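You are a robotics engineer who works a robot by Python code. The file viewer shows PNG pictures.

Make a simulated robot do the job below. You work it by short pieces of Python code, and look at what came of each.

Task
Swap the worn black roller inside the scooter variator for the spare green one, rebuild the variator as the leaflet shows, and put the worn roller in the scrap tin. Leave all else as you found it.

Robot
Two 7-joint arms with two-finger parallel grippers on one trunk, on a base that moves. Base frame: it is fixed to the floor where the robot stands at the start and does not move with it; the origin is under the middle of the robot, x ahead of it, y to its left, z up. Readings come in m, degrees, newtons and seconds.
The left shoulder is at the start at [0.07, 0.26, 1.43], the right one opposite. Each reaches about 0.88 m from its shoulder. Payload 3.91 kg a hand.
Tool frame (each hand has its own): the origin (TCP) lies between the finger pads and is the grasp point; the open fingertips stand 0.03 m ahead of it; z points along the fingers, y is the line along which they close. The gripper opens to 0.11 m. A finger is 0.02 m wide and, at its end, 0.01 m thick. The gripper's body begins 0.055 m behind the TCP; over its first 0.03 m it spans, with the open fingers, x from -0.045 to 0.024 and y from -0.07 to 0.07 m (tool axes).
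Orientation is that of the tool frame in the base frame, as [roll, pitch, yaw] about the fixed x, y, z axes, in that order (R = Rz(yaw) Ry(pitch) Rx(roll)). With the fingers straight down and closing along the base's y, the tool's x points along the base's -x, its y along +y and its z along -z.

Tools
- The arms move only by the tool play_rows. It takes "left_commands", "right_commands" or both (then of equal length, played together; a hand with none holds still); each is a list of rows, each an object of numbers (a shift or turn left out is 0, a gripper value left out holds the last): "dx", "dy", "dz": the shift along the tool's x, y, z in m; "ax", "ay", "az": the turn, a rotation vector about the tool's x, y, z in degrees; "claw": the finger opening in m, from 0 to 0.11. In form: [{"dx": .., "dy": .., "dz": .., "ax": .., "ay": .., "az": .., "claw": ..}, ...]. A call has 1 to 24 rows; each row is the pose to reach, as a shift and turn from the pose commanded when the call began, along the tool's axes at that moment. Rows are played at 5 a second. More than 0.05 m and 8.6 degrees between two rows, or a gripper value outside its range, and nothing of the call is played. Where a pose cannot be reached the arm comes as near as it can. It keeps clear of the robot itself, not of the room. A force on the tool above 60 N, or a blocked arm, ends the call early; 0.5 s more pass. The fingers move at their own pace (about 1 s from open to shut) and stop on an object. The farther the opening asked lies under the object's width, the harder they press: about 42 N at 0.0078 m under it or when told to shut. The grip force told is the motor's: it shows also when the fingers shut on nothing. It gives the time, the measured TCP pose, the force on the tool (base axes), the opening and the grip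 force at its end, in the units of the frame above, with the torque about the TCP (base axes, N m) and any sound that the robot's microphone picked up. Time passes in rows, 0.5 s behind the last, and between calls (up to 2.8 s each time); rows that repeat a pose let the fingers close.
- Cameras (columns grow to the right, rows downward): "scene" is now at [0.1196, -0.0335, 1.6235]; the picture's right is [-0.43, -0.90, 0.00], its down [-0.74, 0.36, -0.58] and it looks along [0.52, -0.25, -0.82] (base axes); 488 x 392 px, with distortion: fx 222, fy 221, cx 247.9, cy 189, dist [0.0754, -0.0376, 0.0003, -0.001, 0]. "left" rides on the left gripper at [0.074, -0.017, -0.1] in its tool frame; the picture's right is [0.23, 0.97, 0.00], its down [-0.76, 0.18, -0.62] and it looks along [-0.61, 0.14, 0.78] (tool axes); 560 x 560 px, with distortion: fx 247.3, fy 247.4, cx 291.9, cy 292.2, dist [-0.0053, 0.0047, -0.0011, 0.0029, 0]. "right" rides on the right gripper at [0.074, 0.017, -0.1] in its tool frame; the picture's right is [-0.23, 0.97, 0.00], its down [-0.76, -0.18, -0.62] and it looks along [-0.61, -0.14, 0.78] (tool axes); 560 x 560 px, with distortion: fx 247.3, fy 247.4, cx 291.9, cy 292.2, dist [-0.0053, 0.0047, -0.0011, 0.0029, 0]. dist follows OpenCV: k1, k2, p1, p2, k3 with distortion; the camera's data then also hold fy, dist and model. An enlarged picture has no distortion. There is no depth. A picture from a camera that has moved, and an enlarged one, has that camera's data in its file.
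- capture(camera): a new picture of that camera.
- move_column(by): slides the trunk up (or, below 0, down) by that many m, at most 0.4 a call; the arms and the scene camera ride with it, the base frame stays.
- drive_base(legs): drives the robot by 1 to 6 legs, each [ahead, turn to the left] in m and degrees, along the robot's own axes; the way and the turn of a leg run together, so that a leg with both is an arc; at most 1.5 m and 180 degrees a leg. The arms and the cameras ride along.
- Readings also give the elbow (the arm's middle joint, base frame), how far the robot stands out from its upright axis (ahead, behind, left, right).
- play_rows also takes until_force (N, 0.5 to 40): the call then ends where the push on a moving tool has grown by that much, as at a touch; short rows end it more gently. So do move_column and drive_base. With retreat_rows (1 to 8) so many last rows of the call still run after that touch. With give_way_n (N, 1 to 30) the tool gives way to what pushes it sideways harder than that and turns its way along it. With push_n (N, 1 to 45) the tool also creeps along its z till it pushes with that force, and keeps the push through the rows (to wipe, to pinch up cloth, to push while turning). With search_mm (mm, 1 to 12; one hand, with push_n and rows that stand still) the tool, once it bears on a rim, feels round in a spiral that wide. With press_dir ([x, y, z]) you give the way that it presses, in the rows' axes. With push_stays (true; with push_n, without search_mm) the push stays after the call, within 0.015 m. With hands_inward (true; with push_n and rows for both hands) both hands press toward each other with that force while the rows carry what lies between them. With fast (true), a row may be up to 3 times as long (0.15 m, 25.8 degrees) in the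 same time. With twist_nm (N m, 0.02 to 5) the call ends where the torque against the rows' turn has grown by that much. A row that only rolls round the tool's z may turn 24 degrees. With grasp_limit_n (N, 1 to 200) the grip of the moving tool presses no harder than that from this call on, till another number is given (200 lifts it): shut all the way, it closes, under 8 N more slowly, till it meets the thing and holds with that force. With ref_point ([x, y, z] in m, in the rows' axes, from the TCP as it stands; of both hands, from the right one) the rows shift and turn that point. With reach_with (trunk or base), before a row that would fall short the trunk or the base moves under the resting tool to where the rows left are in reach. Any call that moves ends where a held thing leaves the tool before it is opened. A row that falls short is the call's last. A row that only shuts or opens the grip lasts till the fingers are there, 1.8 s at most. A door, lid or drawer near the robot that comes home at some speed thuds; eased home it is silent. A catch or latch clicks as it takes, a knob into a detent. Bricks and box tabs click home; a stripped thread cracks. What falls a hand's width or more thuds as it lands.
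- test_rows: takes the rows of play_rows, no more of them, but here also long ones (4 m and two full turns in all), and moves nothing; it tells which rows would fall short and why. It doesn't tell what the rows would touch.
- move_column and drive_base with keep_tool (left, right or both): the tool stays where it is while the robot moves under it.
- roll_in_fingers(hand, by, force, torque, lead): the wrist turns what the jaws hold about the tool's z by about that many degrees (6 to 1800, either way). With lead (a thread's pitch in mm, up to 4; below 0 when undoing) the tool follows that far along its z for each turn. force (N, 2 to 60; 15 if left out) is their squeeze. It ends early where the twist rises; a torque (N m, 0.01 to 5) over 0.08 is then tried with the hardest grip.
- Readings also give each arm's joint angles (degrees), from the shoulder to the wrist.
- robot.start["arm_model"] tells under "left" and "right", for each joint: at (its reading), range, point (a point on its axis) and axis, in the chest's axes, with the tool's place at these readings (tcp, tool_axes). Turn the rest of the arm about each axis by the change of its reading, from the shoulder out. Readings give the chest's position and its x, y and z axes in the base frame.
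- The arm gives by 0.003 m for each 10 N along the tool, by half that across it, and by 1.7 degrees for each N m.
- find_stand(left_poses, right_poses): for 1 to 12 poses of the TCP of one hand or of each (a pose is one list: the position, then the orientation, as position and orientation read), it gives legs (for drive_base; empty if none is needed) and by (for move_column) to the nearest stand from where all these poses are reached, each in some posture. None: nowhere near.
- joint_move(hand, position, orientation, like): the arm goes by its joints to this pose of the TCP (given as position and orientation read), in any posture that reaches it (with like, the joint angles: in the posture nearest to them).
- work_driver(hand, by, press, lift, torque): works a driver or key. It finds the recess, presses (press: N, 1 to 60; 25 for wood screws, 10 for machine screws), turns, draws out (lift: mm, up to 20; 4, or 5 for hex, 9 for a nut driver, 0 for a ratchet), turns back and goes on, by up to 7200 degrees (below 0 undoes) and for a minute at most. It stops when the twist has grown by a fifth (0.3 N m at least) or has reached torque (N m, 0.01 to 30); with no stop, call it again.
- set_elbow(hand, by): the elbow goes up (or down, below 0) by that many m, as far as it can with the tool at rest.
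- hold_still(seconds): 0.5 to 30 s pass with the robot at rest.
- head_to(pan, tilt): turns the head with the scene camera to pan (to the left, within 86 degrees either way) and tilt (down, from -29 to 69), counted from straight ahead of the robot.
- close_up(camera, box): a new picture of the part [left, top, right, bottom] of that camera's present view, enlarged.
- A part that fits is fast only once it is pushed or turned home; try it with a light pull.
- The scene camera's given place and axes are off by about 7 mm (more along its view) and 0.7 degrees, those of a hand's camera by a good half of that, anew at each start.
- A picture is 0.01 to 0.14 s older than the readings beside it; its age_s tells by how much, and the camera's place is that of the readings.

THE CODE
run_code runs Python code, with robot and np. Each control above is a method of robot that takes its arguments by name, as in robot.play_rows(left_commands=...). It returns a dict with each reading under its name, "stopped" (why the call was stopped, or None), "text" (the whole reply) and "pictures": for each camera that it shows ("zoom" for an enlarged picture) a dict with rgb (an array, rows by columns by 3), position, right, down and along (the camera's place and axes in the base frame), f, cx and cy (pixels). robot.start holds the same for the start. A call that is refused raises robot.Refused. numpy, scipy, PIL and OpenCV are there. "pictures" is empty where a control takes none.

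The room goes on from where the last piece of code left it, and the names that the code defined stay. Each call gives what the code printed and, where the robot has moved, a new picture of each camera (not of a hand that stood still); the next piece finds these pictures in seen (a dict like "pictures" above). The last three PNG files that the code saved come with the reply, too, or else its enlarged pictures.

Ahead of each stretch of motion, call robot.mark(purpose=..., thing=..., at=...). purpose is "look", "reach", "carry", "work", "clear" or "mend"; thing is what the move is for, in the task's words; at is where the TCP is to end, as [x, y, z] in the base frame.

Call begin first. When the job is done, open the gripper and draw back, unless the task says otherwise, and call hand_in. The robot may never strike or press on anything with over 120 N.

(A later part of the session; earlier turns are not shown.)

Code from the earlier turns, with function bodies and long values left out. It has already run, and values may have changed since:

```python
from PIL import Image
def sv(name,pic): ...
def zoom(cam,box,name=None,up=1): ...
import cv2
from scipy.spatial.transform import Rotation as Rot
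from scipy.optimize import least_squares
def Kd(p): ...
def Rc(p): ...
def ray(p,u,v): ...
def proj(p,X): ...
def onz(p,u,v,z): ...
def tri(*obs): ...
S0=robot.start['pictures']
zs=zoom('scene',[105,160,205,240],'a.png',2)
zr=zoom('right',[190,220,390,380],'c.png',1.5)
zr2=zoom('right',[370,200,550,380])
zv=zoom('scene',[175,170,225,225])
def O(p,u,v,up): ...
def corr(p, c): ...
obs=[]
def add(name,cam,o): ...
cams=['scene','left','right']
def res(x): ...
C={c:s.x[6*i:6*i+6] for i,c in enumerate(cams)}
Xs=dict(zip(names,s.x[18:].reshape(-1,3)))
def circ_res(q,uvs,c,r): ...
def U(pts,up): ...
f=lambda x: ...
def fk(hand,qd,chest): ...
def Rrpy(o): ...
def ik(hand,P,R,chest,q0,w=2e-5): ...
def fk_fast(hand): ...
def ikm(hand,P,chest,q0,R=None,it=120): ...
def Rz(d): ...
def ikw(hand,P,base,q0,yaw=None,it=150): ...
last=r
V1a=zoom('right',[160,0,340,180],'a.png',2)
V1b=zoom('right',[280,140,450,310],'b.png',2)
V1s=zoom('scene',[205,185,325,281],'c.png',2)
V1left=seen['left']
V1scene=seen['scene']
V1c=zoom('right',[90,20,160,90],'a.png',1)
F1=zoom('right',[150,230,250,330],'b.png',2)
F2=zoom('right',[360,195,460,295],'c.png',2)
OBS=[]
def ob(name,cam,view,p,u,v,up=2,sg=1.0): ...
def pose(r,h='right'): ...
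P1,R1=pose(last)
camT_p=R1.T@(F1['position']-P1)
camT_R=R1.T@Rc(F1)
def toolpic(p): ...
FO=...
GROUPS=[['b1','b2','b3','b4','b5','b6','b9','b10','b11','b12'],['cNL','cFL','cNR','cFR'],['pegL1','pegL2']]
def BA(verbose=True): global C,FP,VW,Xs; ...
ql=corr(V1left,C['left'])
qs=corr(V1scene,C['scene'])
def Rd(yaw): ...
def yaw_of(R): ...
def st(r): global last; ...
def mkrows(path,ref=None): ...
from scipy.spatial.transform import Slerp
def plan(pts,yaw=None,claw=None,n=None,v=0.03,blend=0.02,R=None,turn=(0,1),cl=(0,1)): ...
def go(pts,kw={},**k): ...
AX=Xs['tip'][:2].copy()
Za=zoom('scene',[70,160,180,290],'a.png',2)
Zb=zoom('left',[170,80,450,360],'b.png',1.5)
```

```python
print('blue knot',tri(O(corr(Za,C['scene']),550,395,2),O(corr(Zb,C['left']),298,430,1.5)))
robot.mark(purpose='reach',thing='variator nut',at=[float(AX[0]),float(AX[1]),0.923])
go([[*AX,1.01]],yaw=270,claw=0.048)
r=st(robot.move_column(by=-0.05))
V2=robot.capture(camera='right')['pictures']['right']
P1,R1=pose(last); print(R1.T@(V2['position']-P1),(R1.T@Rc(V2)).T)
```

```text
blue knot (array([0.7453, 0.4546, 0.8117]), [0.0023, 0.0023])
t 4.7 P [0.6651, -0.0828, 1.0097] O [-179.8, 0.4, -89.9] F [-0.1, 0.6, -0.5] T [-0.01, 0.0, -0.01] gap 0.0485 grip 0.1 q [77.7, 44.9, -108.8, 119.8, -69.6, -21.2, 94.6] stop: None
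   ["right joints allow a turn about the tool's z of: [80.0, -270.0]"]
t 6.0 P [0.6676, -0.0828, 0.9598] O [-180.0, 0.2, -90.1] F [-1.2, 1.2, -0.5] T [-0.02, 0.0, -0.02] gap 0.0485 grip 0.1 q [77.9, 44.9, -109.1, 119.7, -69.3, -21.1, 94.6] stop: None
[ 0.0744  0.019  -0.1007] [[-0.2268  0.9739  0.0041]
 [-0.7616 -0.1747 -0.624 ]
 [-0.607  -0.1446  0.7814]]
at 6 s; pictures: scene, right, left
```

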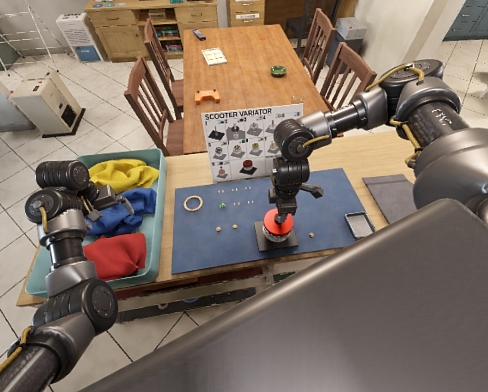

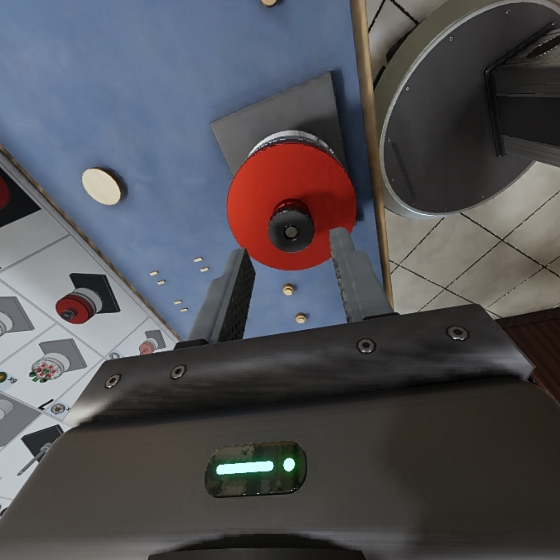

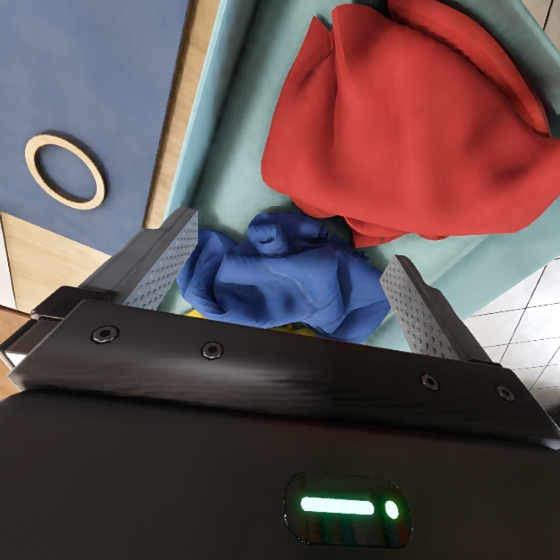

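```python
P1,R1=pose(robot.start); p=S0['right']; print(R1.T@(p['position']-P1),(R1.T@Rc(p)).T)
r=robot.capture(camera='right'); print(r.keys(), r['text'])
print(V2['position'],seen['right']['position'],r['pictures']['right']['position'], V2['along'],seen['right']['along'])
V2a=zoom('right',[230,170,370,310],'a.png',2)
V2b=zoom('right',[70,150,240,320],'b.png',2)
V2c=zoom('right',[200,50,370,220],'c.png',2)
```

```text
[ 0.0721  0.0192 -0.1002] [[-0.226   0.9741 -0.0005]
 [-0.7612 -0.1769 -0.624 ]
 [-0.6079 -0.1406  0.7815]]
dict_keys(['stopped', 'text', 'taken', 'pictures']) taken
[ 0.6485 -0.1575  1.0602] [ 0.6485 -0.1575  1.0602] [ 0.6485 -0.1575  1.0602] [ 0.1457  0.6095 -0.7793] [ 0.1457  0.6095 -0.7793]
at 6 s; pictures: a.png, b.png, c.png
```

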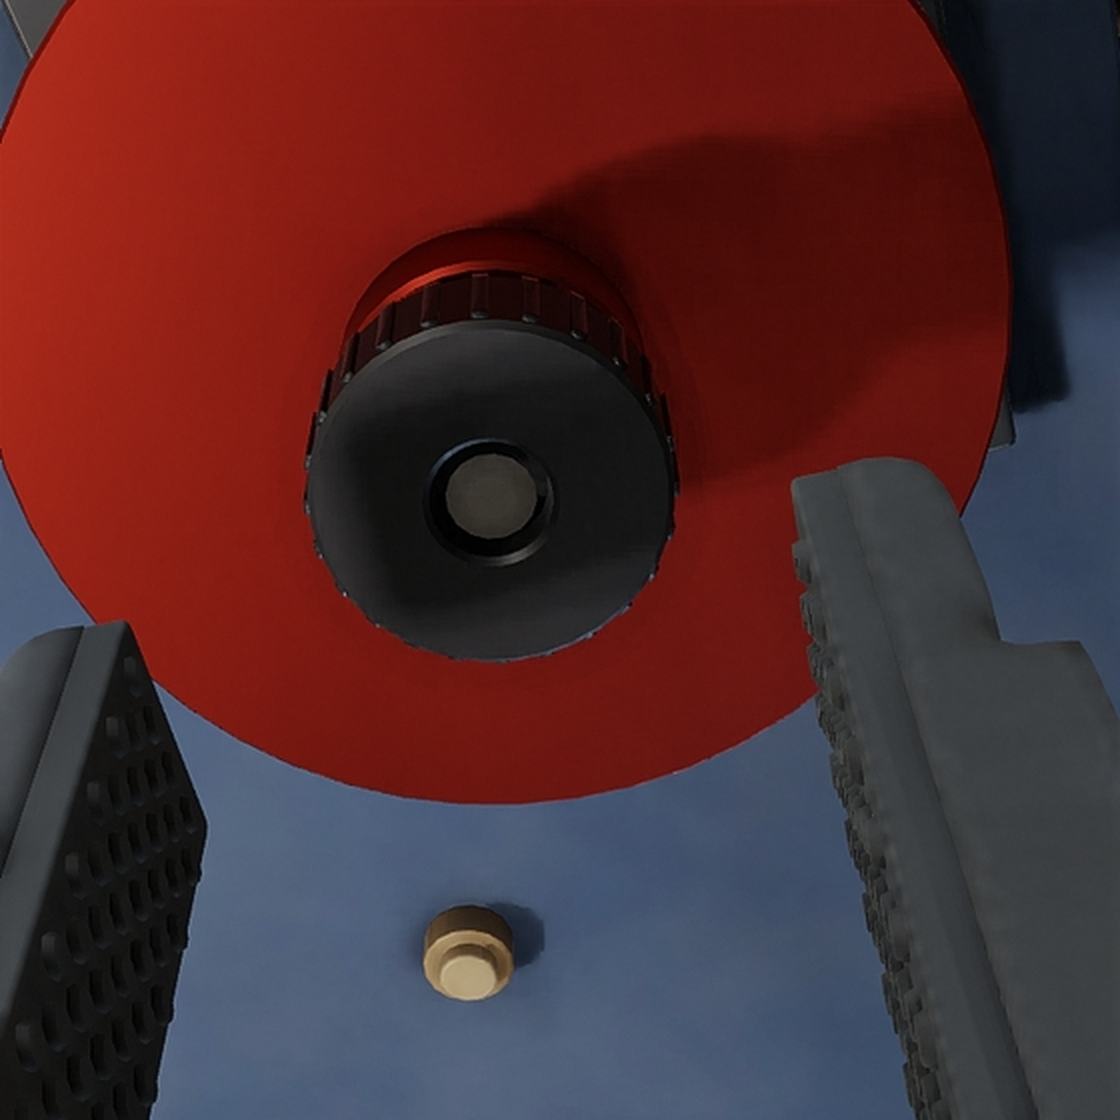

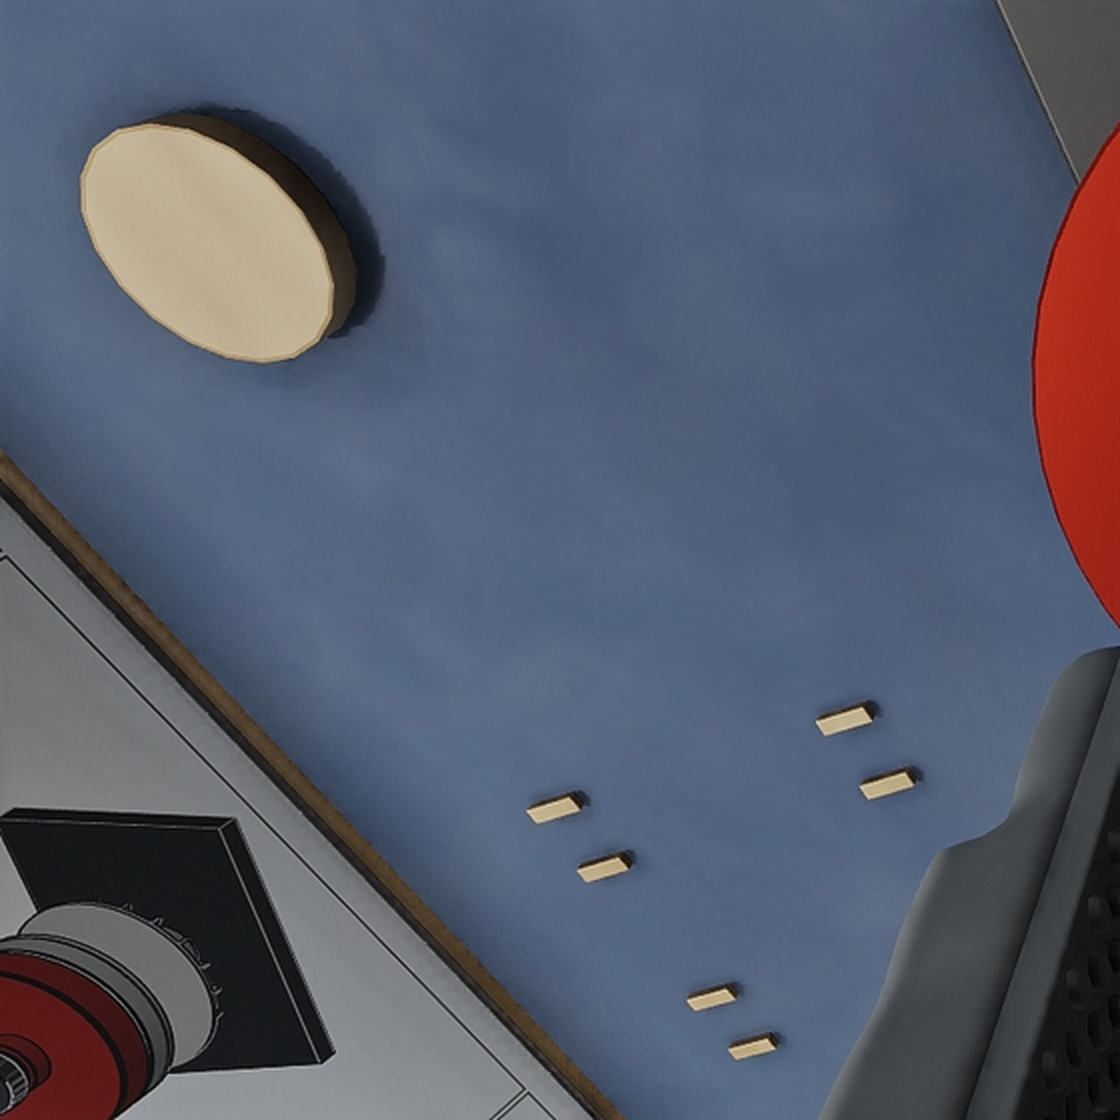

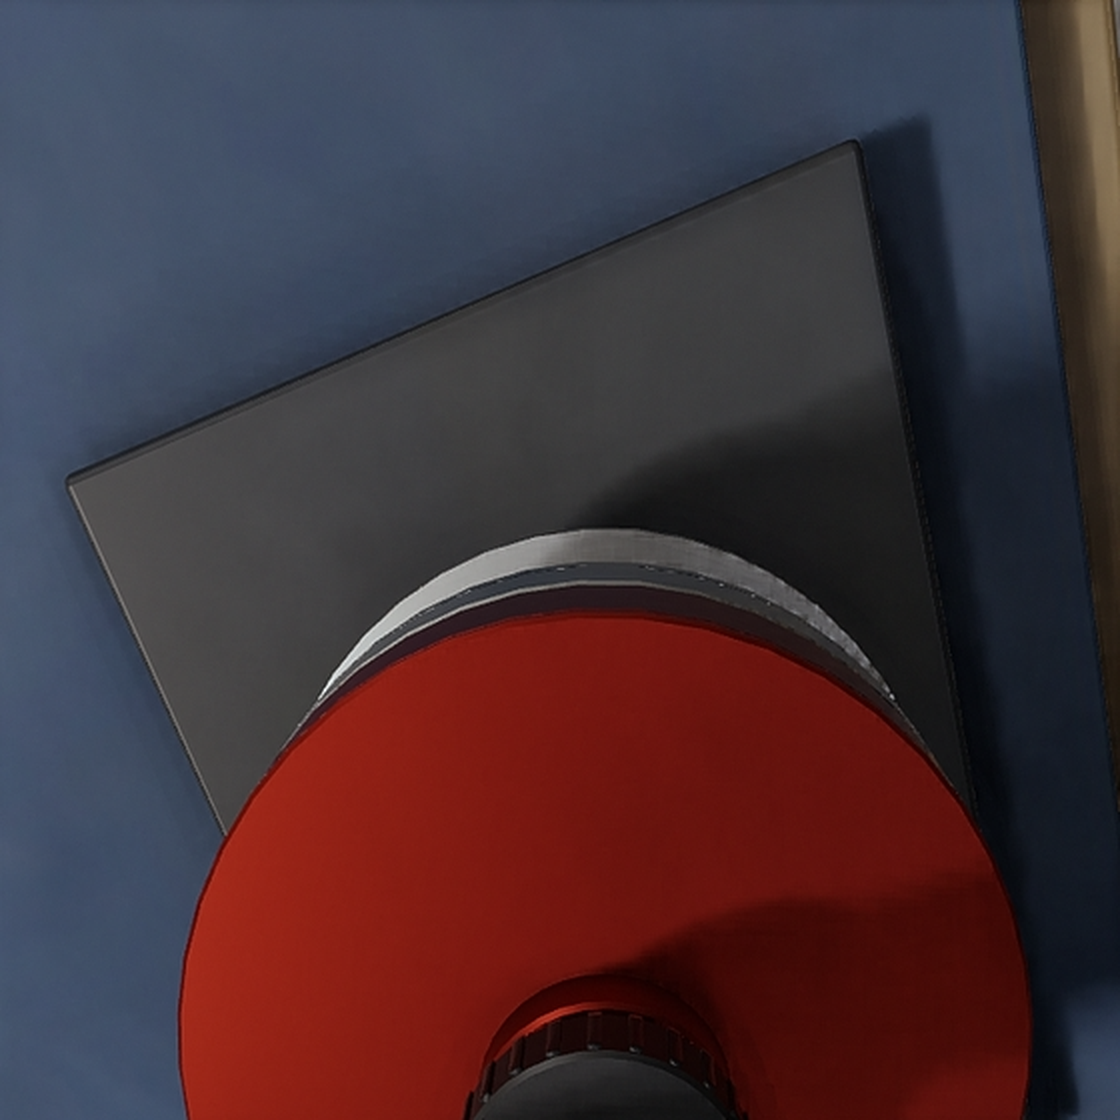

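```python
for n,uv in dict(tip=(491,496),pegL2=(468,976)).items(): ob(n,'right','r2',V2a,*uv)
for n,uv in dict(b12=(844,721),b11=(887,785),b6=(553,809),b5=(602,869),b4=(710,998),b3=(751,1048)).items(): ob(n,'right','r2',V2b,*uv)
ob('disc','right','r2',V2b,208,243,2,2)
for n,uv in dict(cFR=(68,487),cNR=(857,150)).items(): ob(n,'right','r2',V2c,*uv)
camT_p=np.array([0.0739,0.0173,-0.1]); M=np.array([[-0.2278,0.9737,0],[-0.7610,-0.1780,-0.6238],[-0.6074,-0.1421,0.7816]]).T
U_,_,Vt=np.linalg.svd(M); camT_R=U_@Vt
FO=[(toolpic(F1),548,306,(1,-1),0.11),(toolpic(F1),698,577,(-1,-1),0.11),(toolpic(F2),272,258,(1,1),0.11),(toolpic(F2),271,600,(-1,1),0.11),
    (toolpic(V2a),127,619,(1,-1),0.048),(toolpic(V2a),209,828,(-1,-1),0.048),(toolpic(V2a),791,478,(1,1),0.048)]
BA()
for k,v in VW.items(): print(k,v[:3]*1000,np.degrees(v[3:]))
def campose(p):
    R=Rc(p)@camT_R.T; return np.array(p['position'])-R@camT_p,R
for p in (S0['right'],V1a,V2a):
    P,R=campose(p); print(P,Rot.from_matrix(R).as_euler('xyz',degrees=True))
```

```text
cost 31.540948480426287 249 [(('cNR', 'right0'), np.float64(2.3)), (('cNR', 'right0'), np.float64(-2.4))]
finger [0.0097 0.0007 0.0301]
scene [0.0068 0.0001 0.0038] [0.0934 0.0283 0.0797] sd [0.0024 0.0027 0.0021] [0.1648 0.1457 0.1094]
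left [-0.0035  0.0056  0.0055] [-0.1573  0.0438 -0.2701] sd [0.0016 0.0017 0.0013] [0.1908 0.2046 0.1795]
right [ 0.0012  0.0011 -0.0018] [-0.359   0.0663 -0.1873] sd [0.0003 0.0006 0.001 ] [0.0978 0.086  0.0675]
b1 [0.8819 0.1367 0.7636] [0.001  0.0009 0.0015]
b10 [0.8144 0.0522 0.7636] [0.0008 0.0007 0.0015]
b11 [0.8181 0.0099 0.7636] [0.0008 0.0006 0.0015]
b12 [ 0.8199 -0.0076  0.7636] [0.0008 0.0006 0.0015]
b2 [0.8839 0.119  0.7636] [0.001  0.0008 0.0015]
b3 [0.8877 0.0767 0.7635] [0.001  0.0008 0.0015]
b4 [0.8893 0.059  0.7635] [0.001  0.0007 0.0015]
b5 [0.8932 0.0168 0.7636] [0.001  0.0007 0.0015]
b6 [ 0.8949 -0.0007  0.7636] [0.001  0.0007 0.0015]
b9 [0.8128 0.0699 0.7636] [0.0008 0.0007 0.0015]
cFL [ 0.7178 -0.0039  0.775 ] [0.0005 0.0005 0.0013]
cFR [ 0.7315 -0.1513  0.775 ] [0.0005 0.0005 0.0013]
cNL [ 0.5999 -0.0148  0.775 ] [0.0005 0.0004 0.0013]
cNR [ 0.6136 -0.1622  0.775 ] [0.0005 0.0004 0.0013]
disc [ 0.8816 -0.1243  0.7673] [0.0018 0.0007 0.0027]
pegL1 [0.7007 0.1361 0.7722] [0.0006 0.0007 0.0014]
pegL2 [0.7069 0.0712 0.7722] [0.0005 0.0006 0.0014]
pegR [ 0.6532 -0.22    0.7722] [0.0005 0.0006 0.0015]
tip [ 0.6656 -0.0833  0.9025] [0.0003 0.0003 0.0012]
left0 [-0.0355  0.047   0.0464] [-0.005   0.0014 -0.008 ]
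r1 [0.0851 0.0112 0.1538] [-0.0127  0.019   0.0044]
r2 [ 0.1216  0.1178 -0.1413] [ 0.0008  0.0332 -0.0136]
right0 [-0.1032 -0.0532  0.0246] [-0.0006 -0.047   0.0189]
s1 [ 0.0167 -0.0018  0.0224] [ 0.0025 -0.0035 -0.0167]
scene0 [ 0.0035  0.002  -0.0097] [-0.0016  0.0038  0.0175]
[ 0.4684 -0.2679  1.0108] [ 179.9734   -0.0827 -179.894 ]
[ 0.73   -0.0345  1.0109] [ 179.9751   -0.0564 -157.8594]
[ 0.6663 -0.0833  0.9605] [-179.7675    0.1628  -90.0407]
at 6 s; pictures: none, as the robot has not moved
```

```python
AX=Xs['tip'][:2].copy()
def cp(p): return corr(p,C['right'])
def fitc(views,x0,fix={}):
    keys=[k for k in 'xyzr' if k not in fix]; full=lambda x: np.array([fix[k] if k in fix else x[keys.index(k)] for k in 'xyzr'])
    def f(x):
        c=full(x); return np.concatenate([circ_res(cp(p),U(pts,up),c[:3],c[3]) for p,pts,up in views])
    s=least_squares(f,[x0['xyzr'.index(k)] for k in keys],x_scale=0.001); return full(s.x),round(float(np.sqrt(np.mean(s.fun**2))),5)
fa=dict(x=AX[0],y=AX[1])
print('nut top',fitc([(V2a,[(490,328),(313,490),(668,490),(490,657),(365,372),(615,372),(615,612),(368,612)],2),(V1a,[(440,435),(313,590),(601,640),(480,797),(560,515),(360,728)],2)],[*AX,0.904,0.016]))
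print('cover top',fitc([(V2a,[(1007,280),(500,803),(815,695),(160,695),(0,455),(0,145),(915,10)],2),(V2c,[(600,617),(182,1020),(1024,1000),(300,740),(900,730)],2),(V1a,[(77,450),(905,600),(540,1060),(440,6),(212,875),(745,997),(720,125),(240,72)],2)],[*AX,0.878,0.05]))
print('nut side top',fitc([(V2a,[(505,319)],2)],[*AX,0.9,0.016],dict(fa,r=0.016)))
print('nut bottom',fitc([(V2a,[(505,272)],2)],[*AX,0.89,0.016],dict(fa,r=0.016)))
print('hub foot',fitc([(V2a,[(490,227),(400,254),(360,300),(580,255),(630,320)],2)],[*AX,0.878,0.016],fa))
for r_ in (0.014,0.015,0.016): print('hub top',fitc([(V2a,[(470,260),(410,280)],2)],[*AX,0.888,0.016],dict(fa,r=r_)))
print('cover bottom',fitc([(V2c,[(600,586)],2)],[*AX,0.86,0.05],dict(fa,r=0.05)))
```

```text
nut top (array([ 0.6657, -0.0837,  0.9038,  0.0154]), 0.0001)
cover top (array([ 0.6658, -0.0834,  0.8771,  0.0496]), 0.00034)
nut side top (array([ 0.6656, -0.0833,  0.9029,  0.016 ]), 0.0)
nut bottom (array([ 0.6656, -0.0833,  0.8921,  0.016 ]), 0.0)
hub foot (array([ 0.6656, -0.0833,  0.8759,  0.0145]), 0.00031)
hub top (array([ 0.6656, -0.0833,  0.8826,  0.014 ]), 0.00014)
hub top (array([ 0.6656, -0.0833,  0.8858,  0.015 ]), 4e-05)
hub top (array([ 0.6656, -0.0833,  0.8889,  0.016 ]), 4e-05)
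cover bottom (array([ 0.6656, -0.0833,  0.8602,  0.05  ]), 0.0)
at 6 s; pictures: none, as the robot has not moved
```

```python
def cur():
    return campose(robot.capture(camera='right')['pictures']['right'])
def show():
    P,R=cur(); print('  cam-TCP',P,Rot.from_matrix(R).as_euler('xyz',degrees=True).round(2)); return P,R
_pose=pose
def pose(r,h='right'):
    return cur() if (r is last and h=='right') else _pose(r,h)
AX=np.array([0.6657,-0.0835])
go([[*AX,0.9235]],yaw=270,claw=0.042,v=0.015); show()
V3a=zoom('right',[220,190,370,340],'a.png',2)
```

```text
t 7.4 P [0.6648, -0.0824, 0.9225] O [179.8, -0.1, -89.7] F [0.3, -0.6, -0.5] T [-0.02, 0.0, 0.02] gap 0.0416 grip 0.0 q [73.1, 43.7, -109.7, 114.5, -65.7, -23.6, 89.7] stop: None
   ["right joints allow a turn about the tool's z of: [80.0, -270.0]"]
  cam-TCP [ 0.6654 -0.0818  0.9245] [179.78  -0.11 -89.66]
at 7 s; pictures: scene, right, a.png
```

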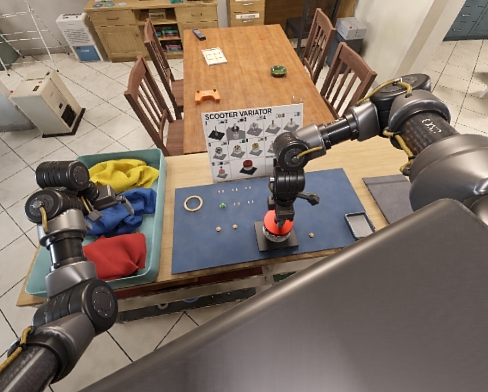

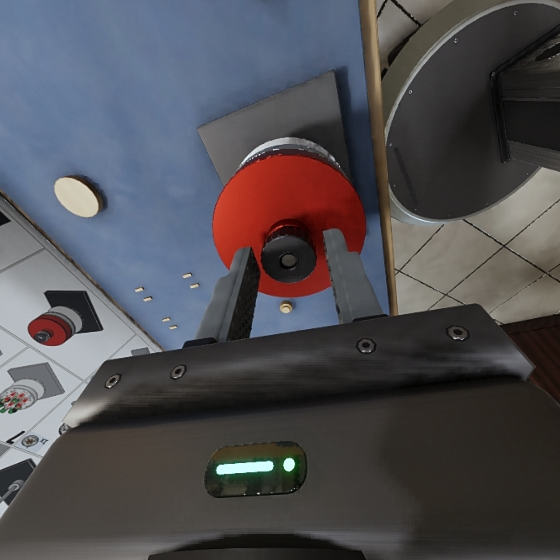

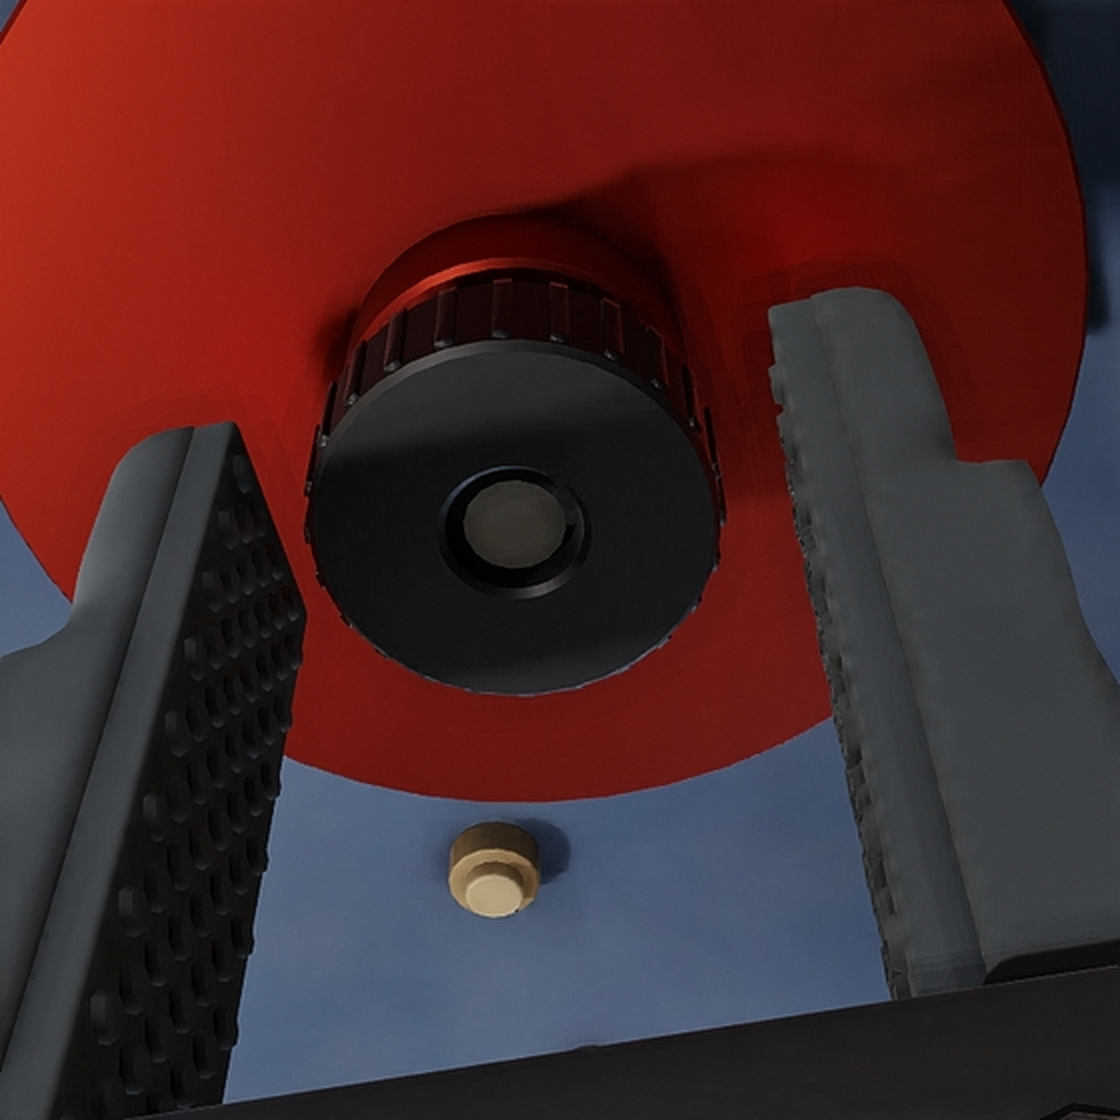

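```python
print(onz(cp(V3a),*U([(514,524)],2)[0],0.9025), onz(cp(V3a),*U([(494,895)],2)[0],0.7722),Xs['pegL2'])
print('nut top',fitc([(V3a,[(512,351),(312,520),(714,520),(515,691),(370,405),(660,410),(655,645),(375,645)],2)],[*AX,0.904,0.016],dict(r=0.0154)))
print('nut bottom',fitc([(V3a,[(528,279)],2)],[*AX,0.89,0.016],dict(fa,r=0.016)))
print('hub foot',fitc([(V3a,[(520,211),(420,245),(370,300),(630,245),(678,320)],2)],[*AX,0.878,0.016],fa))
print('hub top',fitc([(V3a,[(490,258),(410,290)],2)],[*AX,0.888,0.016],dict(fa,r=0.015)))
```

```text
[ 0.666  -0.0819  0.9025] [0.7072 0.0735 0.7722] [0.7069 0.0712 0.7722]
nut top (array([ 0.666 , -0.0821,  0.9043,  0.0154]), 0.00014)
nut bottom (array([ 0.6656, -0.0833,  0.8962,  0.016 ]), 0.0)
hub foot (array([ 0.6656, -0.0833,  0.8795,  0.0145]), 0.00032)
hub top (array([ 0.6656, -0.0833,  0.8901,  0.015 ]), 0.00012)
at 7 s; pictures: none, as the robot has not moved
```

```python
q=cp(V1b)
c=[onz(q,*U([uv],2)[0],0.7636) for uv in [(121,600),(138,600),(135,648),(118,648)]]
print('block',np.linalg.norm(c[0]-c[1]),np.linalg.norm(c[1]-c[2]), np.degrees(np.arctan2(*(c[2]-c[1])[[1,0]])))
def zat(q,uv,xy,up=2):
    o,r=ray(q,*U([uv],up)[0]); t=((np.array(xy[:2])-o[:2])@r[:2])/(r[:2]@r[:2]); return o[2]+t*r[2]
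c=onz(q,*U([(623,902)],2)[0],0.7636); print('block foot',zat(q,(628,894),onz(q,*U([(628,903)],2)[0],0.7636)))
q=cp(V3a); z=0.7722; ctr=onz(q,*U([(494,895)],2)[0],z)
print('peg top r',np.linalg.norm(onz(q,*U([(464,895)],2)[0],z)-onz(q,*U([(524,895)],2)[0],z))/2,'shoulder z',zat(q,(494,882),ctr),'r',np.linalg.norm(onz(q,*U([(448,882)],2)[0],z-.004)-onz(q,*U([(541,882)],2)[0],z-.004))/2)
print('foot',zat(q,(494,822),onz(q,*U([(494,848)],2)[0],zat(q,(494,882),ctr))))
print('pegR top',fitc([(V1c,[(197,250),(225,216),(262,240),(287,295),(265,332),(222,305)],1)],[0.653,-0.22,0.772,0.005],dict(z=0.7722)))
print('pegR shoulder',fitc([(V1c,[(185,230),(220,184),(280,215),(326,290),(305,362),(250,355),(200,295)],1)],[0.653,-0.22,0.772,0.005],dict(z=0.768)))
print('disc',fitc([(F1,[(667,320),(790,215),(944,345),(820,451),(700,243),(900,268),(710,410)],2),(V2b,[(81,190),(150,124),(334,300),(262,362),(270,175),(150,305)],2)],[0.88,-0.124,0.768,0.02]))
print('disc foot',zat(cp(F1),(808,189),onz(cp(F1),*U([(797,215)],2)[0],0.768)))
```

```text
block 0.003905302408108455 0.012060098162174295 7.066920296835981
block foot 0.760157463076591
peg top r 0.005641778612906559 shoulder z 0.7685904286599758 r 0.008829031708057138
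foot 0.7611463215952202
pegR top (array([ 0.6532, -0.2204,  0.7722,  0.0051]), 0.00021)
pegR shoulder (array([ 0.6533, -0.2209,  0.768 ,  0.0083]), 0.00021)
disc (array([ 0.8807, -0.1244,  0.7691,  0.0198]), 0.0005)
disc foot 0.7604977986454293
at 7 s; pictures: none, as the robot has not moved
```

```python
BA_ANG=5.3
def ring(r,z,n=24): a=np.linspace(0,2*np.pi,n,endpoint=False); return np.c_[r*np.cos(a),r*np.sin(a),np.full(n,z)]
def model(n):
    if n[0]=='b':
        B=np.array([[sx*.006,sy*.002,z] for sx in(-1,1) for sy in(-1,1) for z in (0,-.003)]); return [B@Rz(BA_ANG).T]
    if n=='disc': return [np.r_[ring(.02,0),ring(.02,-.008)]]
    if n=='pegR': return [np.r_[ring(.0083,-.004),ring(.0083,-.012)],np.r_[ring(.005,0),ring(.005,-.004)]]
    return [np.r_[ring(.009,-.004),ring(.009,-.012)],np.r_[ring(.0057,0),ring(.0057,-.004)]]
WOOD=['b1','b2','b3','b4','b5','b6','b9','b10','b11','b12','pegL1','pegL2','pegR','disc']
def sil(q,n,X):
    hs=[proj(q,m+X) for m in model(n)]; lo=np.min([h.min(0) for h in hs],0)-2; hi=np.max([h.max(0) for h in hs],0)+2
    k=200/(hi-lo).max(); im=np.zeros((202,202),np.uint8)
    for h in hs: cv2.fillConvexPoly(im,cv2.convexHull(np.round((h-lo)*k*16).astype(np.int32)),1,shift=4)
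    yy,xx=np.nonzero(im); return np.array([xx.mean(),yy.mean()])/k+lo,len(xx)/k/k,lo,hi
def detect(p,n,cam='right',tol=0.004):
    q=corr(p,C[cam]); X=Xs[n]
    if (X-q['position'])@q['along']<0.05: return None
    c,A,lo,hi=sil(q,n,X); H,W=p['rgb'].shape[:2]; m=tol*p['f']/((X-q['position'])@q['along'])
    if lo[0]<2 or lo[1]<2 or hi[0]>W-3 or hi[1]>H-3: return None
    im=cv2.GaussianBlur(p['rgb'].astype(np.float32),(0,0),0.6); w=(im[...,0]-im[...,2])/(im[...,0]+im[...,2]+6)
    g=(im[...,1]+3)/(im[...,0]+3)
    k,lab,stt,cen=cv2.connectedComponentsWithStats(((w>0.02)&(g>0.55)&(g<1.1)).astype(np.uint8))
    best=None
    for i in range(1,k):
        d=np.linalg.norm(cen[i]-c); a=stt[i,4]/A
        if d<m*1.5 and 0.72<a<1.35 and (best is None or d<best[0]): best=(d,cen[i],a)
    if best is None: return None
    return proj(q,X)[0]+best[1]-c,best[2]
for nm,p in dict(V1b=V1b,V1c=V1c,F1=F1,V2a=V2a,V2b=V2b,V3a=V3a,zr=zr,zr2=zr2).items():
    for n in WOOD:
        d=detect(p,n)
        if d is not None:
            man=[o for o in OBS if o[0]==n and o[3] is p]
            print(nm,n,d[0].round(1),round(d[1],2),(d[0]-man[0][4:6]).round(1) if man else '')
```

```text
V1b b1 [311.7 460.5] 0.87 [0.5 1.2]
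V1b b2 [278.7 458.6] 0.88 [-0.   0.9]
V1b b3 [199.1 453.9] 0.89 [0.3 1.2]
V1b b4 [165.7 452.1] 0.87 [-0.   1.4]
V1b b5 [ 85.  447.2] 0.86 [-0.2  1. ]
V1b b6 [ 51.3 445.6] 0.9 [-0.5  0.9]
V1b b9 [229.8 323.2] 0.91 [0.1 1.4]
V1b b10 [192.4 320.8] 0.92 [0.2 1.6]
V1b b11 [101.8 314.8] 0.91 [0.  1.5]
V1b b12 [ 63.8 312.7] 0.9 [0.1 1.5]
V1b pegL1 [490.8  95. ] 0.91 [0.5 1.7]
V1b pegL2 [323.2  81.9] 0.91 [1.  1.2]
V1c pegR [238.4 272.4] 1.0 [-3.6 -1.6]
F1 disc [402.2 168.8] 1.0 [-0.6  2.6]
V2a pegL2 [233.4 489.6] 0.9 [-0.4  1.9]
V2b b3 [375.2 524.7] 0.82 [-0.1  1. ]
V2b b4 [354.7 500.1] 0.83 [-0.1  1.3]
V2b b5 [300.6 435.1] 0.83 [-0.1  0.9]
V2b b6 [275.7 405.4] 0.85 [-0.5  1.2]
V2b b11 [442.7 393.1] 0.85 [-0.5  0.8]
V2b b12 [421.2 360.9] 0.84 [-0.6  0.6]
V2b disc [103.7 124. ] 0.99 [-0.1  2.7]
V3a pegL2 [246.2 448.7] 0.9 
zr pegR [431.3 222.5] 0.98 [0.2 3.4]
zr2 b1 [488.5 413. ] 0.81 [0.7 2.5]
zr2 pegL2 [481.3 227.4] 0.88 [2.8 2.2]
at 7 s; pictures: none, as the robot has not moved
```

```python
def model(n):
    if n[0]=='b':
        B=np.array([[sx*.006,sy*.002,0] for sx in(-1,1) for sy in(-1,1)]); return [B@Rz(BA_ANG).T]
    if n=='disc': return [ring(.02,0)]
    if n=='pegR': return [np.r_[ring(.0083,-.004),ring(.0045,0)]]
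    return [np.r_[ring(.009,-.004),ring(.005,0)]]
def detect(p,n,cam='right',tol=0.004):
    q=corr(p,C[cam]); X=Xs[n]
    if (X-q['position'])@q['along']<0.05: return None
    c,A,lo,hi=sil(q,n,X); H,W=p['rgb'].shape[:2]; m=tol*p['f']/((X-q['position'])@q['along'])
    if lo[0]<3 or lo[1]<3 or hi[0]>W-4 or hi[1]>H-4: return None
    x0,y0=np.maximum(lo-2*m,0).astype(int); x1,y1=np.minimum(hi+2*m,[W,H]).astype(int)
    im=cv2.resize(p['rgb'][y0:y1,x0:x1],None,fx=3,fy=3,interpolation=cv2.INTER_CUBIC).astype(np.float32)
    w=(im[...,0]-im[...,2])/(im[...,0]+im[...,2]+6); g=(im[...,1]+3)/(im[...,0]+3); wood=(w>0.02)&(g>0.55)&(g<1.1)
    k,lab,stt,cen=cv2.connectedComponentsWithStats(wood.astype(np.uint8)); best=None
    for i in range(1,k):
        if not 0.5<stt[i,4]/9/A<3: continue
        mk=lab==i; th=0.70*np.percentile(im[...,0][mk],75)
        mk=cv2.morphologyEx((mk&(im[...,0]>th)).astype(np.uint8),cv2.MORPH_OPEN,np.ones((3,3)))
        pts=cv2.findNonZero(mk)
        if pts is None: continue
        Mo=cv2.moments(cv2.convexHull(pts))
        if Mo['m00']<1: continue
        ce=(np.array([Mo['m10'],Mo['m01']])/Mo['m00']+.5)/3-.5+[x0,y0]; a=Mo['m00']/9/A; d=np.linalg.norm(ce-c)
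        if d<m*1.5 and 0.75<a<1.2 and (best is None or d<best[0]): best=(d,ce,a)
    if best is None: return None
    return proj(q,X)[0]+best[1]-c,best[2]
for nm,p in dict(V1b=V1b,V1c=V1c,F1=F1,V2a=V2a,V2b=V2b,V3a=V3a,zr=zr,zr2=zr2).items():
    out=[]
    for n in WOOD:
        d=detect(p,n)
        if d is not None:
            man=[o for o in OBS if o[0]==n and o[3] is p]
            out.append(f"{n} {d[1]:.2f} {(d[0]-man[0][4:6]).round(1) if man else ''}")
    print(nm,out)
```

```text
V1b ['b1 0.91 [0.2 0.8]', 'b2 0.94 [-0.2  0.3]', 'b3 0.90 [0.1 0.7]', 'b4 0.89 [-0.2  0.9]', 'b5 0.85 [-0.3  0.7]', 'b6 0.86 [-0.5  0.1]', 'b9 0.90 [-0.2  0.8]', 'b10 0.91 [-0.1  1.1]', 'b11 0.88 [-0.1  1.2]', 'b12 0.88 [-0.   0.7]', 'pegL1 0.88 [-0.3  1.7]', 'pegL2 0.86 [0.  1.5]']
V1c ['pegR 1.02 [-1.8 -0.1]']
F1 ['disc 1.00 [-0.4  2.1]']
V2a ['pegL2 0.85 [-1.2  1.4]']
V2b ['b3 0.93 [0.1 0.3]', 'b4 0.93 [0.1 0.7]', 'b5 0.90 [0.1 0.2]', 'b6 0.92 [-0.2  0.6]', 'b11 0.90 [-0.4  0.3]', 'b12 0.92 [-0.4  0. ]', 'disc 0.99 [0.3 2.5]']
V3a ['pegL2 0.85 ']
zr ['pegR 0.93 [-0.   3.3]']
zr2 ['b1 0.92 [0.2 1.9]', 'pegL2 0.90 [2.5 2.5]']
at 7 s; pictures: none, as the robot has not moved
```

```python
def tiny(): Image.fromarray(np.zeros((8,8,3),np.uint8)).save('none.png')
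def marks(tol=0.004):
    full=robot.capture(camera='right')['pictures']['right']; q=cp(full); out=[]; zs_=[]
    for n in WOOD:
        X=Xs[n]
        if (X-q['position'])@q['along']<0.05: continue
        u,v=proj(q,X)[0]
        if not(8<u<552 and 8<v<552) or v>372-(u-100)*0.165: continue
        for z in zs_:
            a,b=proj(cp(z),X)[0]
            if 70<a<490 and 70<b<490: break
        else:
            x0=int(np.clip(u-47,0,466)); y0=int(np.clip(v-47,0,466)); z=zoom('right',[x0,y0,x0+94,y0+94]); zs_.append(z)
        d=detect(z,n,tol=tol)
        if d is not None: out.append((n,z,d[0]))
    return full,out
OBS=[o for o in OBS if not(o[1]=='right' and o[0] in WOOD and o[2]!='right0')]
for vw,ps in dict(r1=[V1b,V1c,F1],r2=[V2a,V2b]).items():
    for p in ps:
        for n in WOOD:
            d=detect(p,n)
            if d is not None: OBS.append((n,'right',vw,p,*d[0],0.7 if p is not V1c else 1.5))
full,mk=marks(); print([m[0] for m in mk])
for n,z,d in mk: OBS.append((n,'right','r3',z,*d,1.2))
ob('tip','right','r3',V3a,514,524)
# pose priors per view: mean of the camera's place and the pose reading
def off_from(p,P,R):
    """correction (camera axes) that takes picture p's given place to the one implied by tool pose P,R"""
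    Rp=Rc(p); return np.r_[Rp.T@(P+R@camT_p-p['position']),Rot.from_matrix(Rp.T@R@camT_R).as_rotvec()]
VP={'right0':off_from(S0['right'],*_pose(robot.start))/2,
    'r1':off_from(V1a,np.array([0.7298,-0.0357,1.0105]),Rrpy([-179.9,0,-158.0]))/2,
    'r2':off_from(V2a,np.array([0.6676,-0.0828,0.9598]),Rrpy([-180.0,0.2,-90.1]))/2,
    'r3':off_from(V3a,*_pose(last))/2}
def BA(verbose=True,pr=None):
    global C,Xs,VW,FP
    names=sorted({o[0] for o in OBS}); views=sorted({o[2] for o in OBS}); nv=len(views)
    X0=np.array([Xs[n] for n in names]); grp={}
    for o in OBS: grp.setdefault((id(o[3])),[]).append(o)
    def un(x): return {c:x[6*i:6*i+6] for i,c in enumerate(cams)},x[18:21],dict(zip(views,x[21:21+6*nv].reshape(-1,6))),dict(zip(names,x[21+6*nv:].reshape(-1,3)))
    def res(x,det=False):
        Cc,fp,V,X=un(x); r=[];lab=[]
        for g in grp.values():
            q=corr(g[0][3],Cc[g[0][1]]+V[g[0][2]]); uv=proj(q,[X[o[0]] for o in g])
            for o,w in zip(g,uv): r+=list((w-o[4:6])/o[6]); lab+=[(o[0],o[2])]*2
        for p,u,v,(sx,sy),gap in FO:
            r+=list((proj(corr(p,Cc['right']),[sx*fp[0],sy*(gap/2+fp[1]),fp[2]])[0]-[(u+.5)/2-.5,(v+.5)/2-.5])/1.5); lab+=[('finger',sx,sy,gap)]*2
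        if det: return [(l,round(float(a),1)) for l,a in zip(lab,r) if abs(a)>2]
        r+=list((fp-[0.01,0.0003,0.03])/[0.001,0.0006,0.0007])
        for c in cams:
            s=1 if c=='scene' else .55
            r+=list(Cc[c][:3]/(0.005*s))+list(Cc[c][3:]/np.radians(0.5*s))
        for k,v in V.items():
            s=0.7 if k in VP else 1; v=v-VP.get(k,0); r+=list(v[:3]/(0.0008*s))+list(v[3:]/np.radians(0.12*s))
        for g in GROUPS:
            z=np.array([X[n][2] for n in g]); r+=list((z-z.mean())/0.0002)
        r+=[(X['pegR'][2]-X['pegL1'][2])/0.0003]
        return np.array(r)
    s=least_squares(res,np.r_[C['scene'],C['left'],C['right'],FP,np.concatenate([VW.get(v,np.zeros(6)) for v in views]),X0.ravel()],x_scale=0.001,loss='soft_l1',f_scale=2,max_nfev=20)
    C,FP,VW,Xs=un(s.x); cov=np.linalg.inv(s.jac.T@s.jac); sd=un(np.sqrt(np.diag(cov)))
    if verbose:
        print('cost',round(s.cost,1),len(s.fun),res(s.x,True)); print('finger',FP)
        c='right'; print(c,C[c][:3],np.degrees(C[c][3:]),'sd',sd[0][c][:3],np.degrees(sd[0][c][3:]))
        for n in (pr or names): print(n,Xs[n],sd[3][n])
FO+=[(toolpic(V3a),234,419,(1,-1),0.042),(toolpic(V3a),307,616,(-1,-1),0.042),(toolpic(V3a),768,306,(1,1),0.042)]
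BA(pr=['tip','b1','b3','b5','b11','pegL1','pegR','disc','cFR'])
def viewpose(p,vw): return campose(corr(p,VW[vw]))
for p,vw in ((S0['right'],'right0'),(V1a,'r1'),(V2a,'r2'),(V3a,'r3')):
    P,R=viewpose(p,vw); print(vw,P,Rot.from_matrix(R).as_euler('xyz',degrees=True).round(2),VW[vw][:3]*1000)
tiny()
```

```text
['b3', 'b4', 'b5', 'b6', 'b11', 'b12', 'pegL2', 'disc']
cost 33.9 280 [(('cNR', 'right0'), 2.4), (('cNR', 'right0'), -2.2)]
finger [0.0098 0.0008 0.0301]
right [ 0.0011  0.0015 -0.0022] [-0.2427  0.098  -0.2186] sd [0.0003 0.0005 0.0008] [0.093  0.0908 0.0652]
tip [ 0.6655 -0.0834  0.9026] [0.0004 0.0004 0.0011]
b1 [0.8821 0.1369 0.7631] [0.0012 0.0012 0.0015]
b3 [0.8876 0.0768 0.763 ] [0.0011 0.001  0.0015]
b5 [0.8931 0.0168 0.7631] [0.0011 0.0008 0.0015]
b11 [0.8182 0.0099 0.7631] [0.0009 0.0008 0.0015]
pegL1 [0.7008 0.1364 0.7718] [0.0007 0.001  0.0013]
pegR [ 0.6531 -0.2207  0.7718] [0.0006 0.0006 0.0013]
disc [ 0.8809 -0.1241  0.7685] [0.0012 0.0006 0.0016]
cFR [ 0.7314 -0.1517  0.7746] [0.0006 0.0005 0.0013]
right0 [ 0.4676 -0.269   1.0109] [179.98  -0.03 179.98] [-1.1069 -0.4736 -0.4499]
r1 [ 0.7303 -0.0343  1.0103] [ 179.98   -0.02 -157.85] [ 0.142  -0.2267  0.6852]
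r2 [ 0.6662 -0.0832  0.9607] [-179.89    0.19  -90.01] [-0.1548  0.2076 -0.0634]
r3 [ 0.665  -0.0826  0.9232] [179.78  -0.16 -89.71] [ 0.2366 -1.3499  0.5199]
at 7 s; pictures: none.png
```

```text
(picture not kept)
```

```python
AX=Xs['tip'][:2].copy()
robot.mark(purpose='work',thing='variator nut',at=[float(AX[0]),float(AX[1]),0.935])
r=st(robot.roll_in_fingers(hand='right',by=-360,force=25,torque=1.5,lead=-1.5)); show()
V4a=zoom('right',[220,190,370,340],'a.png',2)
```

```text
t 30.1 P [0.6663, -0.0833, 0.9236] O [-179.7, 0.3, 90.3] F [0.2, 0.3, -0.4] T [0.03, -0.02, 0.0] gap 0.048 grip 0.0 q [71.9, 44.0, -107.4, 114.3, -67.5, -23.6, -90.6] stop: None
   ['fingers rolled: -360.0', 'strokes: 3']
  cam-TCP [ 0.6654 -0.0841  0.9243] [-179.73    0.31   90.31]
at 30 s; pictures: scene, right, a.png
```

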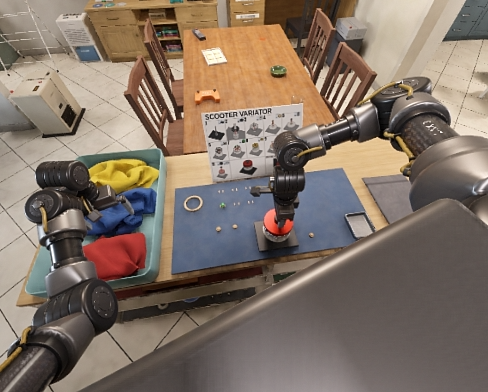

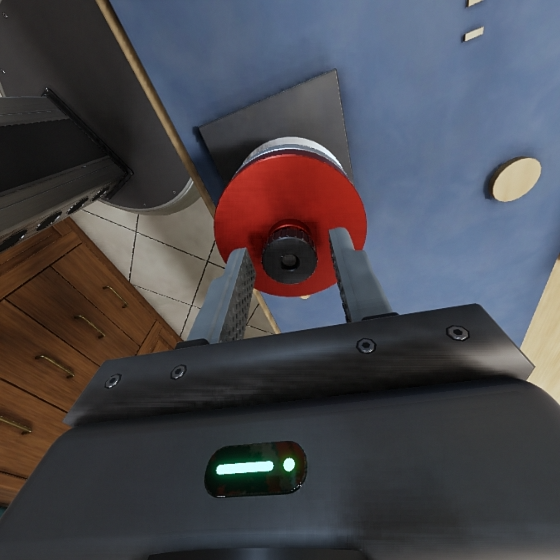

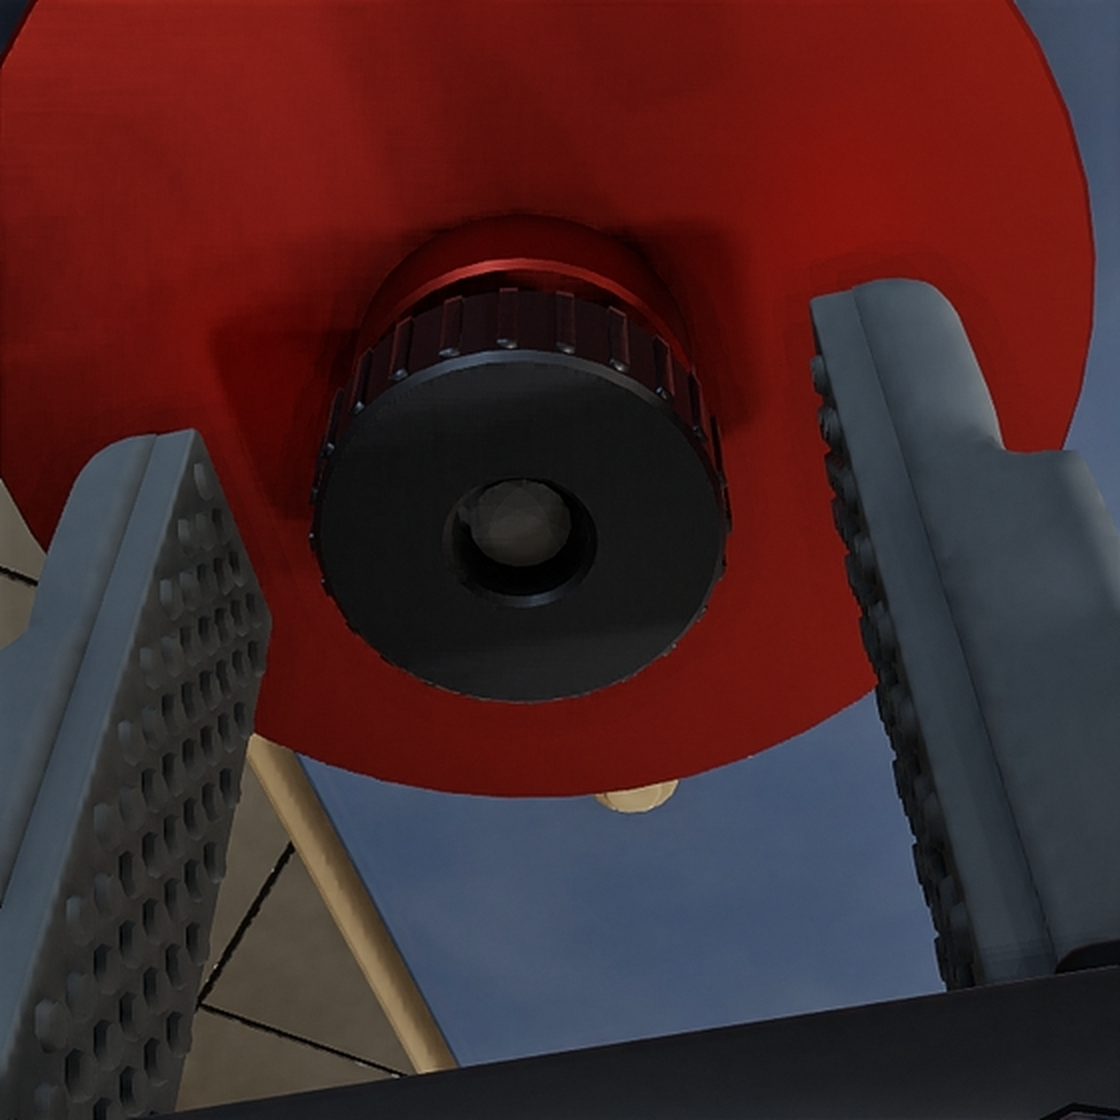

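```python
def addview(vw,sg=1.2):
    full,mk=marks(); print([m[0] for m in mk])
    for n,z,d in mk: OBS.append((n,'right',vw,z,*d,sg))
    VP[vw]=off_from(full,*_pose(last))/2
    return full
addview('r4'); ob('tip','right','r4',V4a,519,521)
FO+=[(toolpic(V4a),194,427,(1,-1),0.048),(toolpic(V4a),273,623,(-1,-1),0.048),(toolpic(V4a),810,297,(1,1),0.048)]
V4b=zoom('right',[185,50,355,220],'b.png',1.5)
BA(pr=['tip','b11','disc'])
P,R=viewpose(V4a,'r4'); print(P,Rot.from_matrix(R).as_euler('xyz',degrees=True).round(2))
def vp(p,vw): return corr(p,VW[vw])
print('nut top now',fitc([(vp(V4a,'r4'),[(520,362),(320,535),(723,530),(522,701),(378,416),(668,420),(660,655),(385,655)],2)],[*AX,0.904,0.016],dict(x=Xs['tip'][0],y=Xs['tip'][1])))
print('nut top before',fitc([(vp(V3a,'r3'),[(512,351),(312,520),(714,520),(515,691),(370,405),(660,410),(655,645),(375,645)],2)],[*AX,0.904,0.016],dict(x=Xs['tip'][0],y=Xs['tip'][1])))
```

```text
['b12', 'disc']
cost 34.5 298 [(('cNR', 'right0'), 2.4), (('cNR', 'right0'), -2.2)]
finger [0.0098 0.0009 0.0301]
right [ 0.0011  0.0015 -0.0023] [-0.2386  0.083  -0.2184] sd [0.0002 0.0005 0.0007] [0.0788 0.0708 0.0606]
tip [ 0.6655 -0.0834  0.9024] [0.0003 0.0003 0.0009]
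b11 [0.8182 0.0098 0.7632] [0.0007 0.0006 0.0013]
disc [ 0.8809 -0.1243  0.7686] [0.0009 0.0005 0.0013]
[ 0.6658 -0.0837  0.9241] [-179.71    0.3    90.33]
nut top now (array([ 0.6655, -0.0834,  0.9057,  0.0153]), 0.0002)
nut top before (array([ 0.6655, -0.0834,  0.9039,  0.0153]), 0.00015)
at 30 s; pictures: b.png
```

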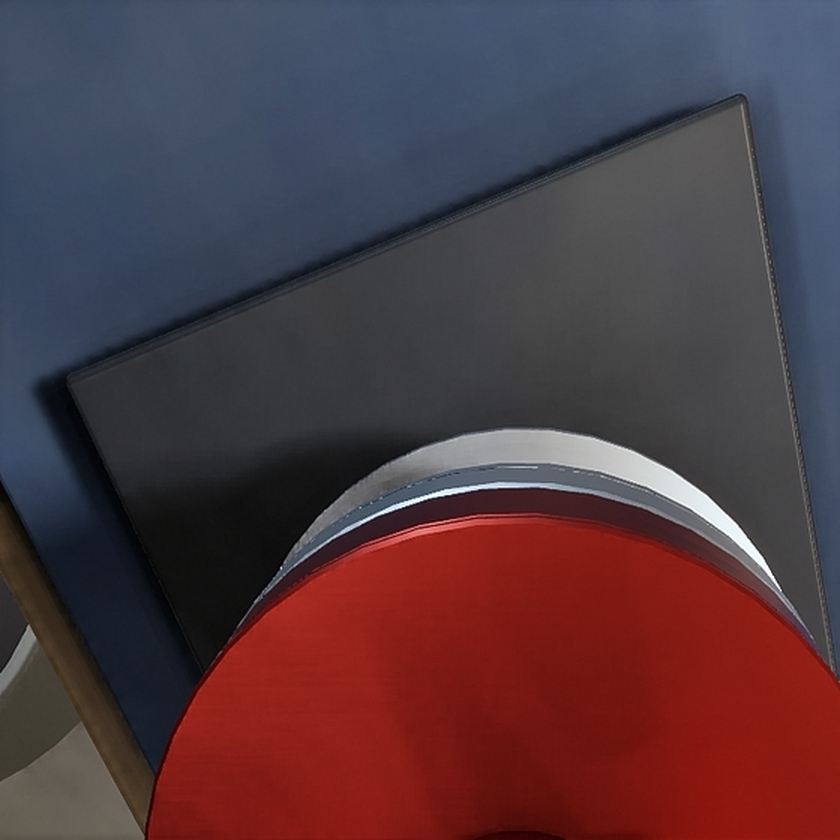

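```python
ob('cNL','right','r4',V4b,68,380,1.5); ob('cFL','right','r4',V4b,745,99,1.5)
print(proj(cp(vp(V4b,'r4')),[Xs['cNL'],Xs['cFL']])*1.5)
r=st(robot.roll_in_fingers(hand='right',by=-1800,force=15,lead=-1.75)); show()
V5a=zoom('right',[220,190,370,340],'a.png',1.5)
```

```text
[[ 66.3137 380.2051]
 [741.6372  97.2229]]
t 104.0 P [0.6664, -0.0844, 0.928] O [-179.2, -0.1, 151.2] F [0.4, 0.4, 0.3] T [0.01, 0.01, 0.03] gap 0.0483 grip 0.1 q [60.0, 45.1, -88.0, 113.3, -80.6, -26.5, -153.3] stop: None
   ['fingers rolled: -960.0', 'strokes: 6']
  cam-TCP [ 0.6668 -0.0836  0.9295] [-179.3    -0.06  151.22]
at 104 s; pictures: scene, right, a.png
```

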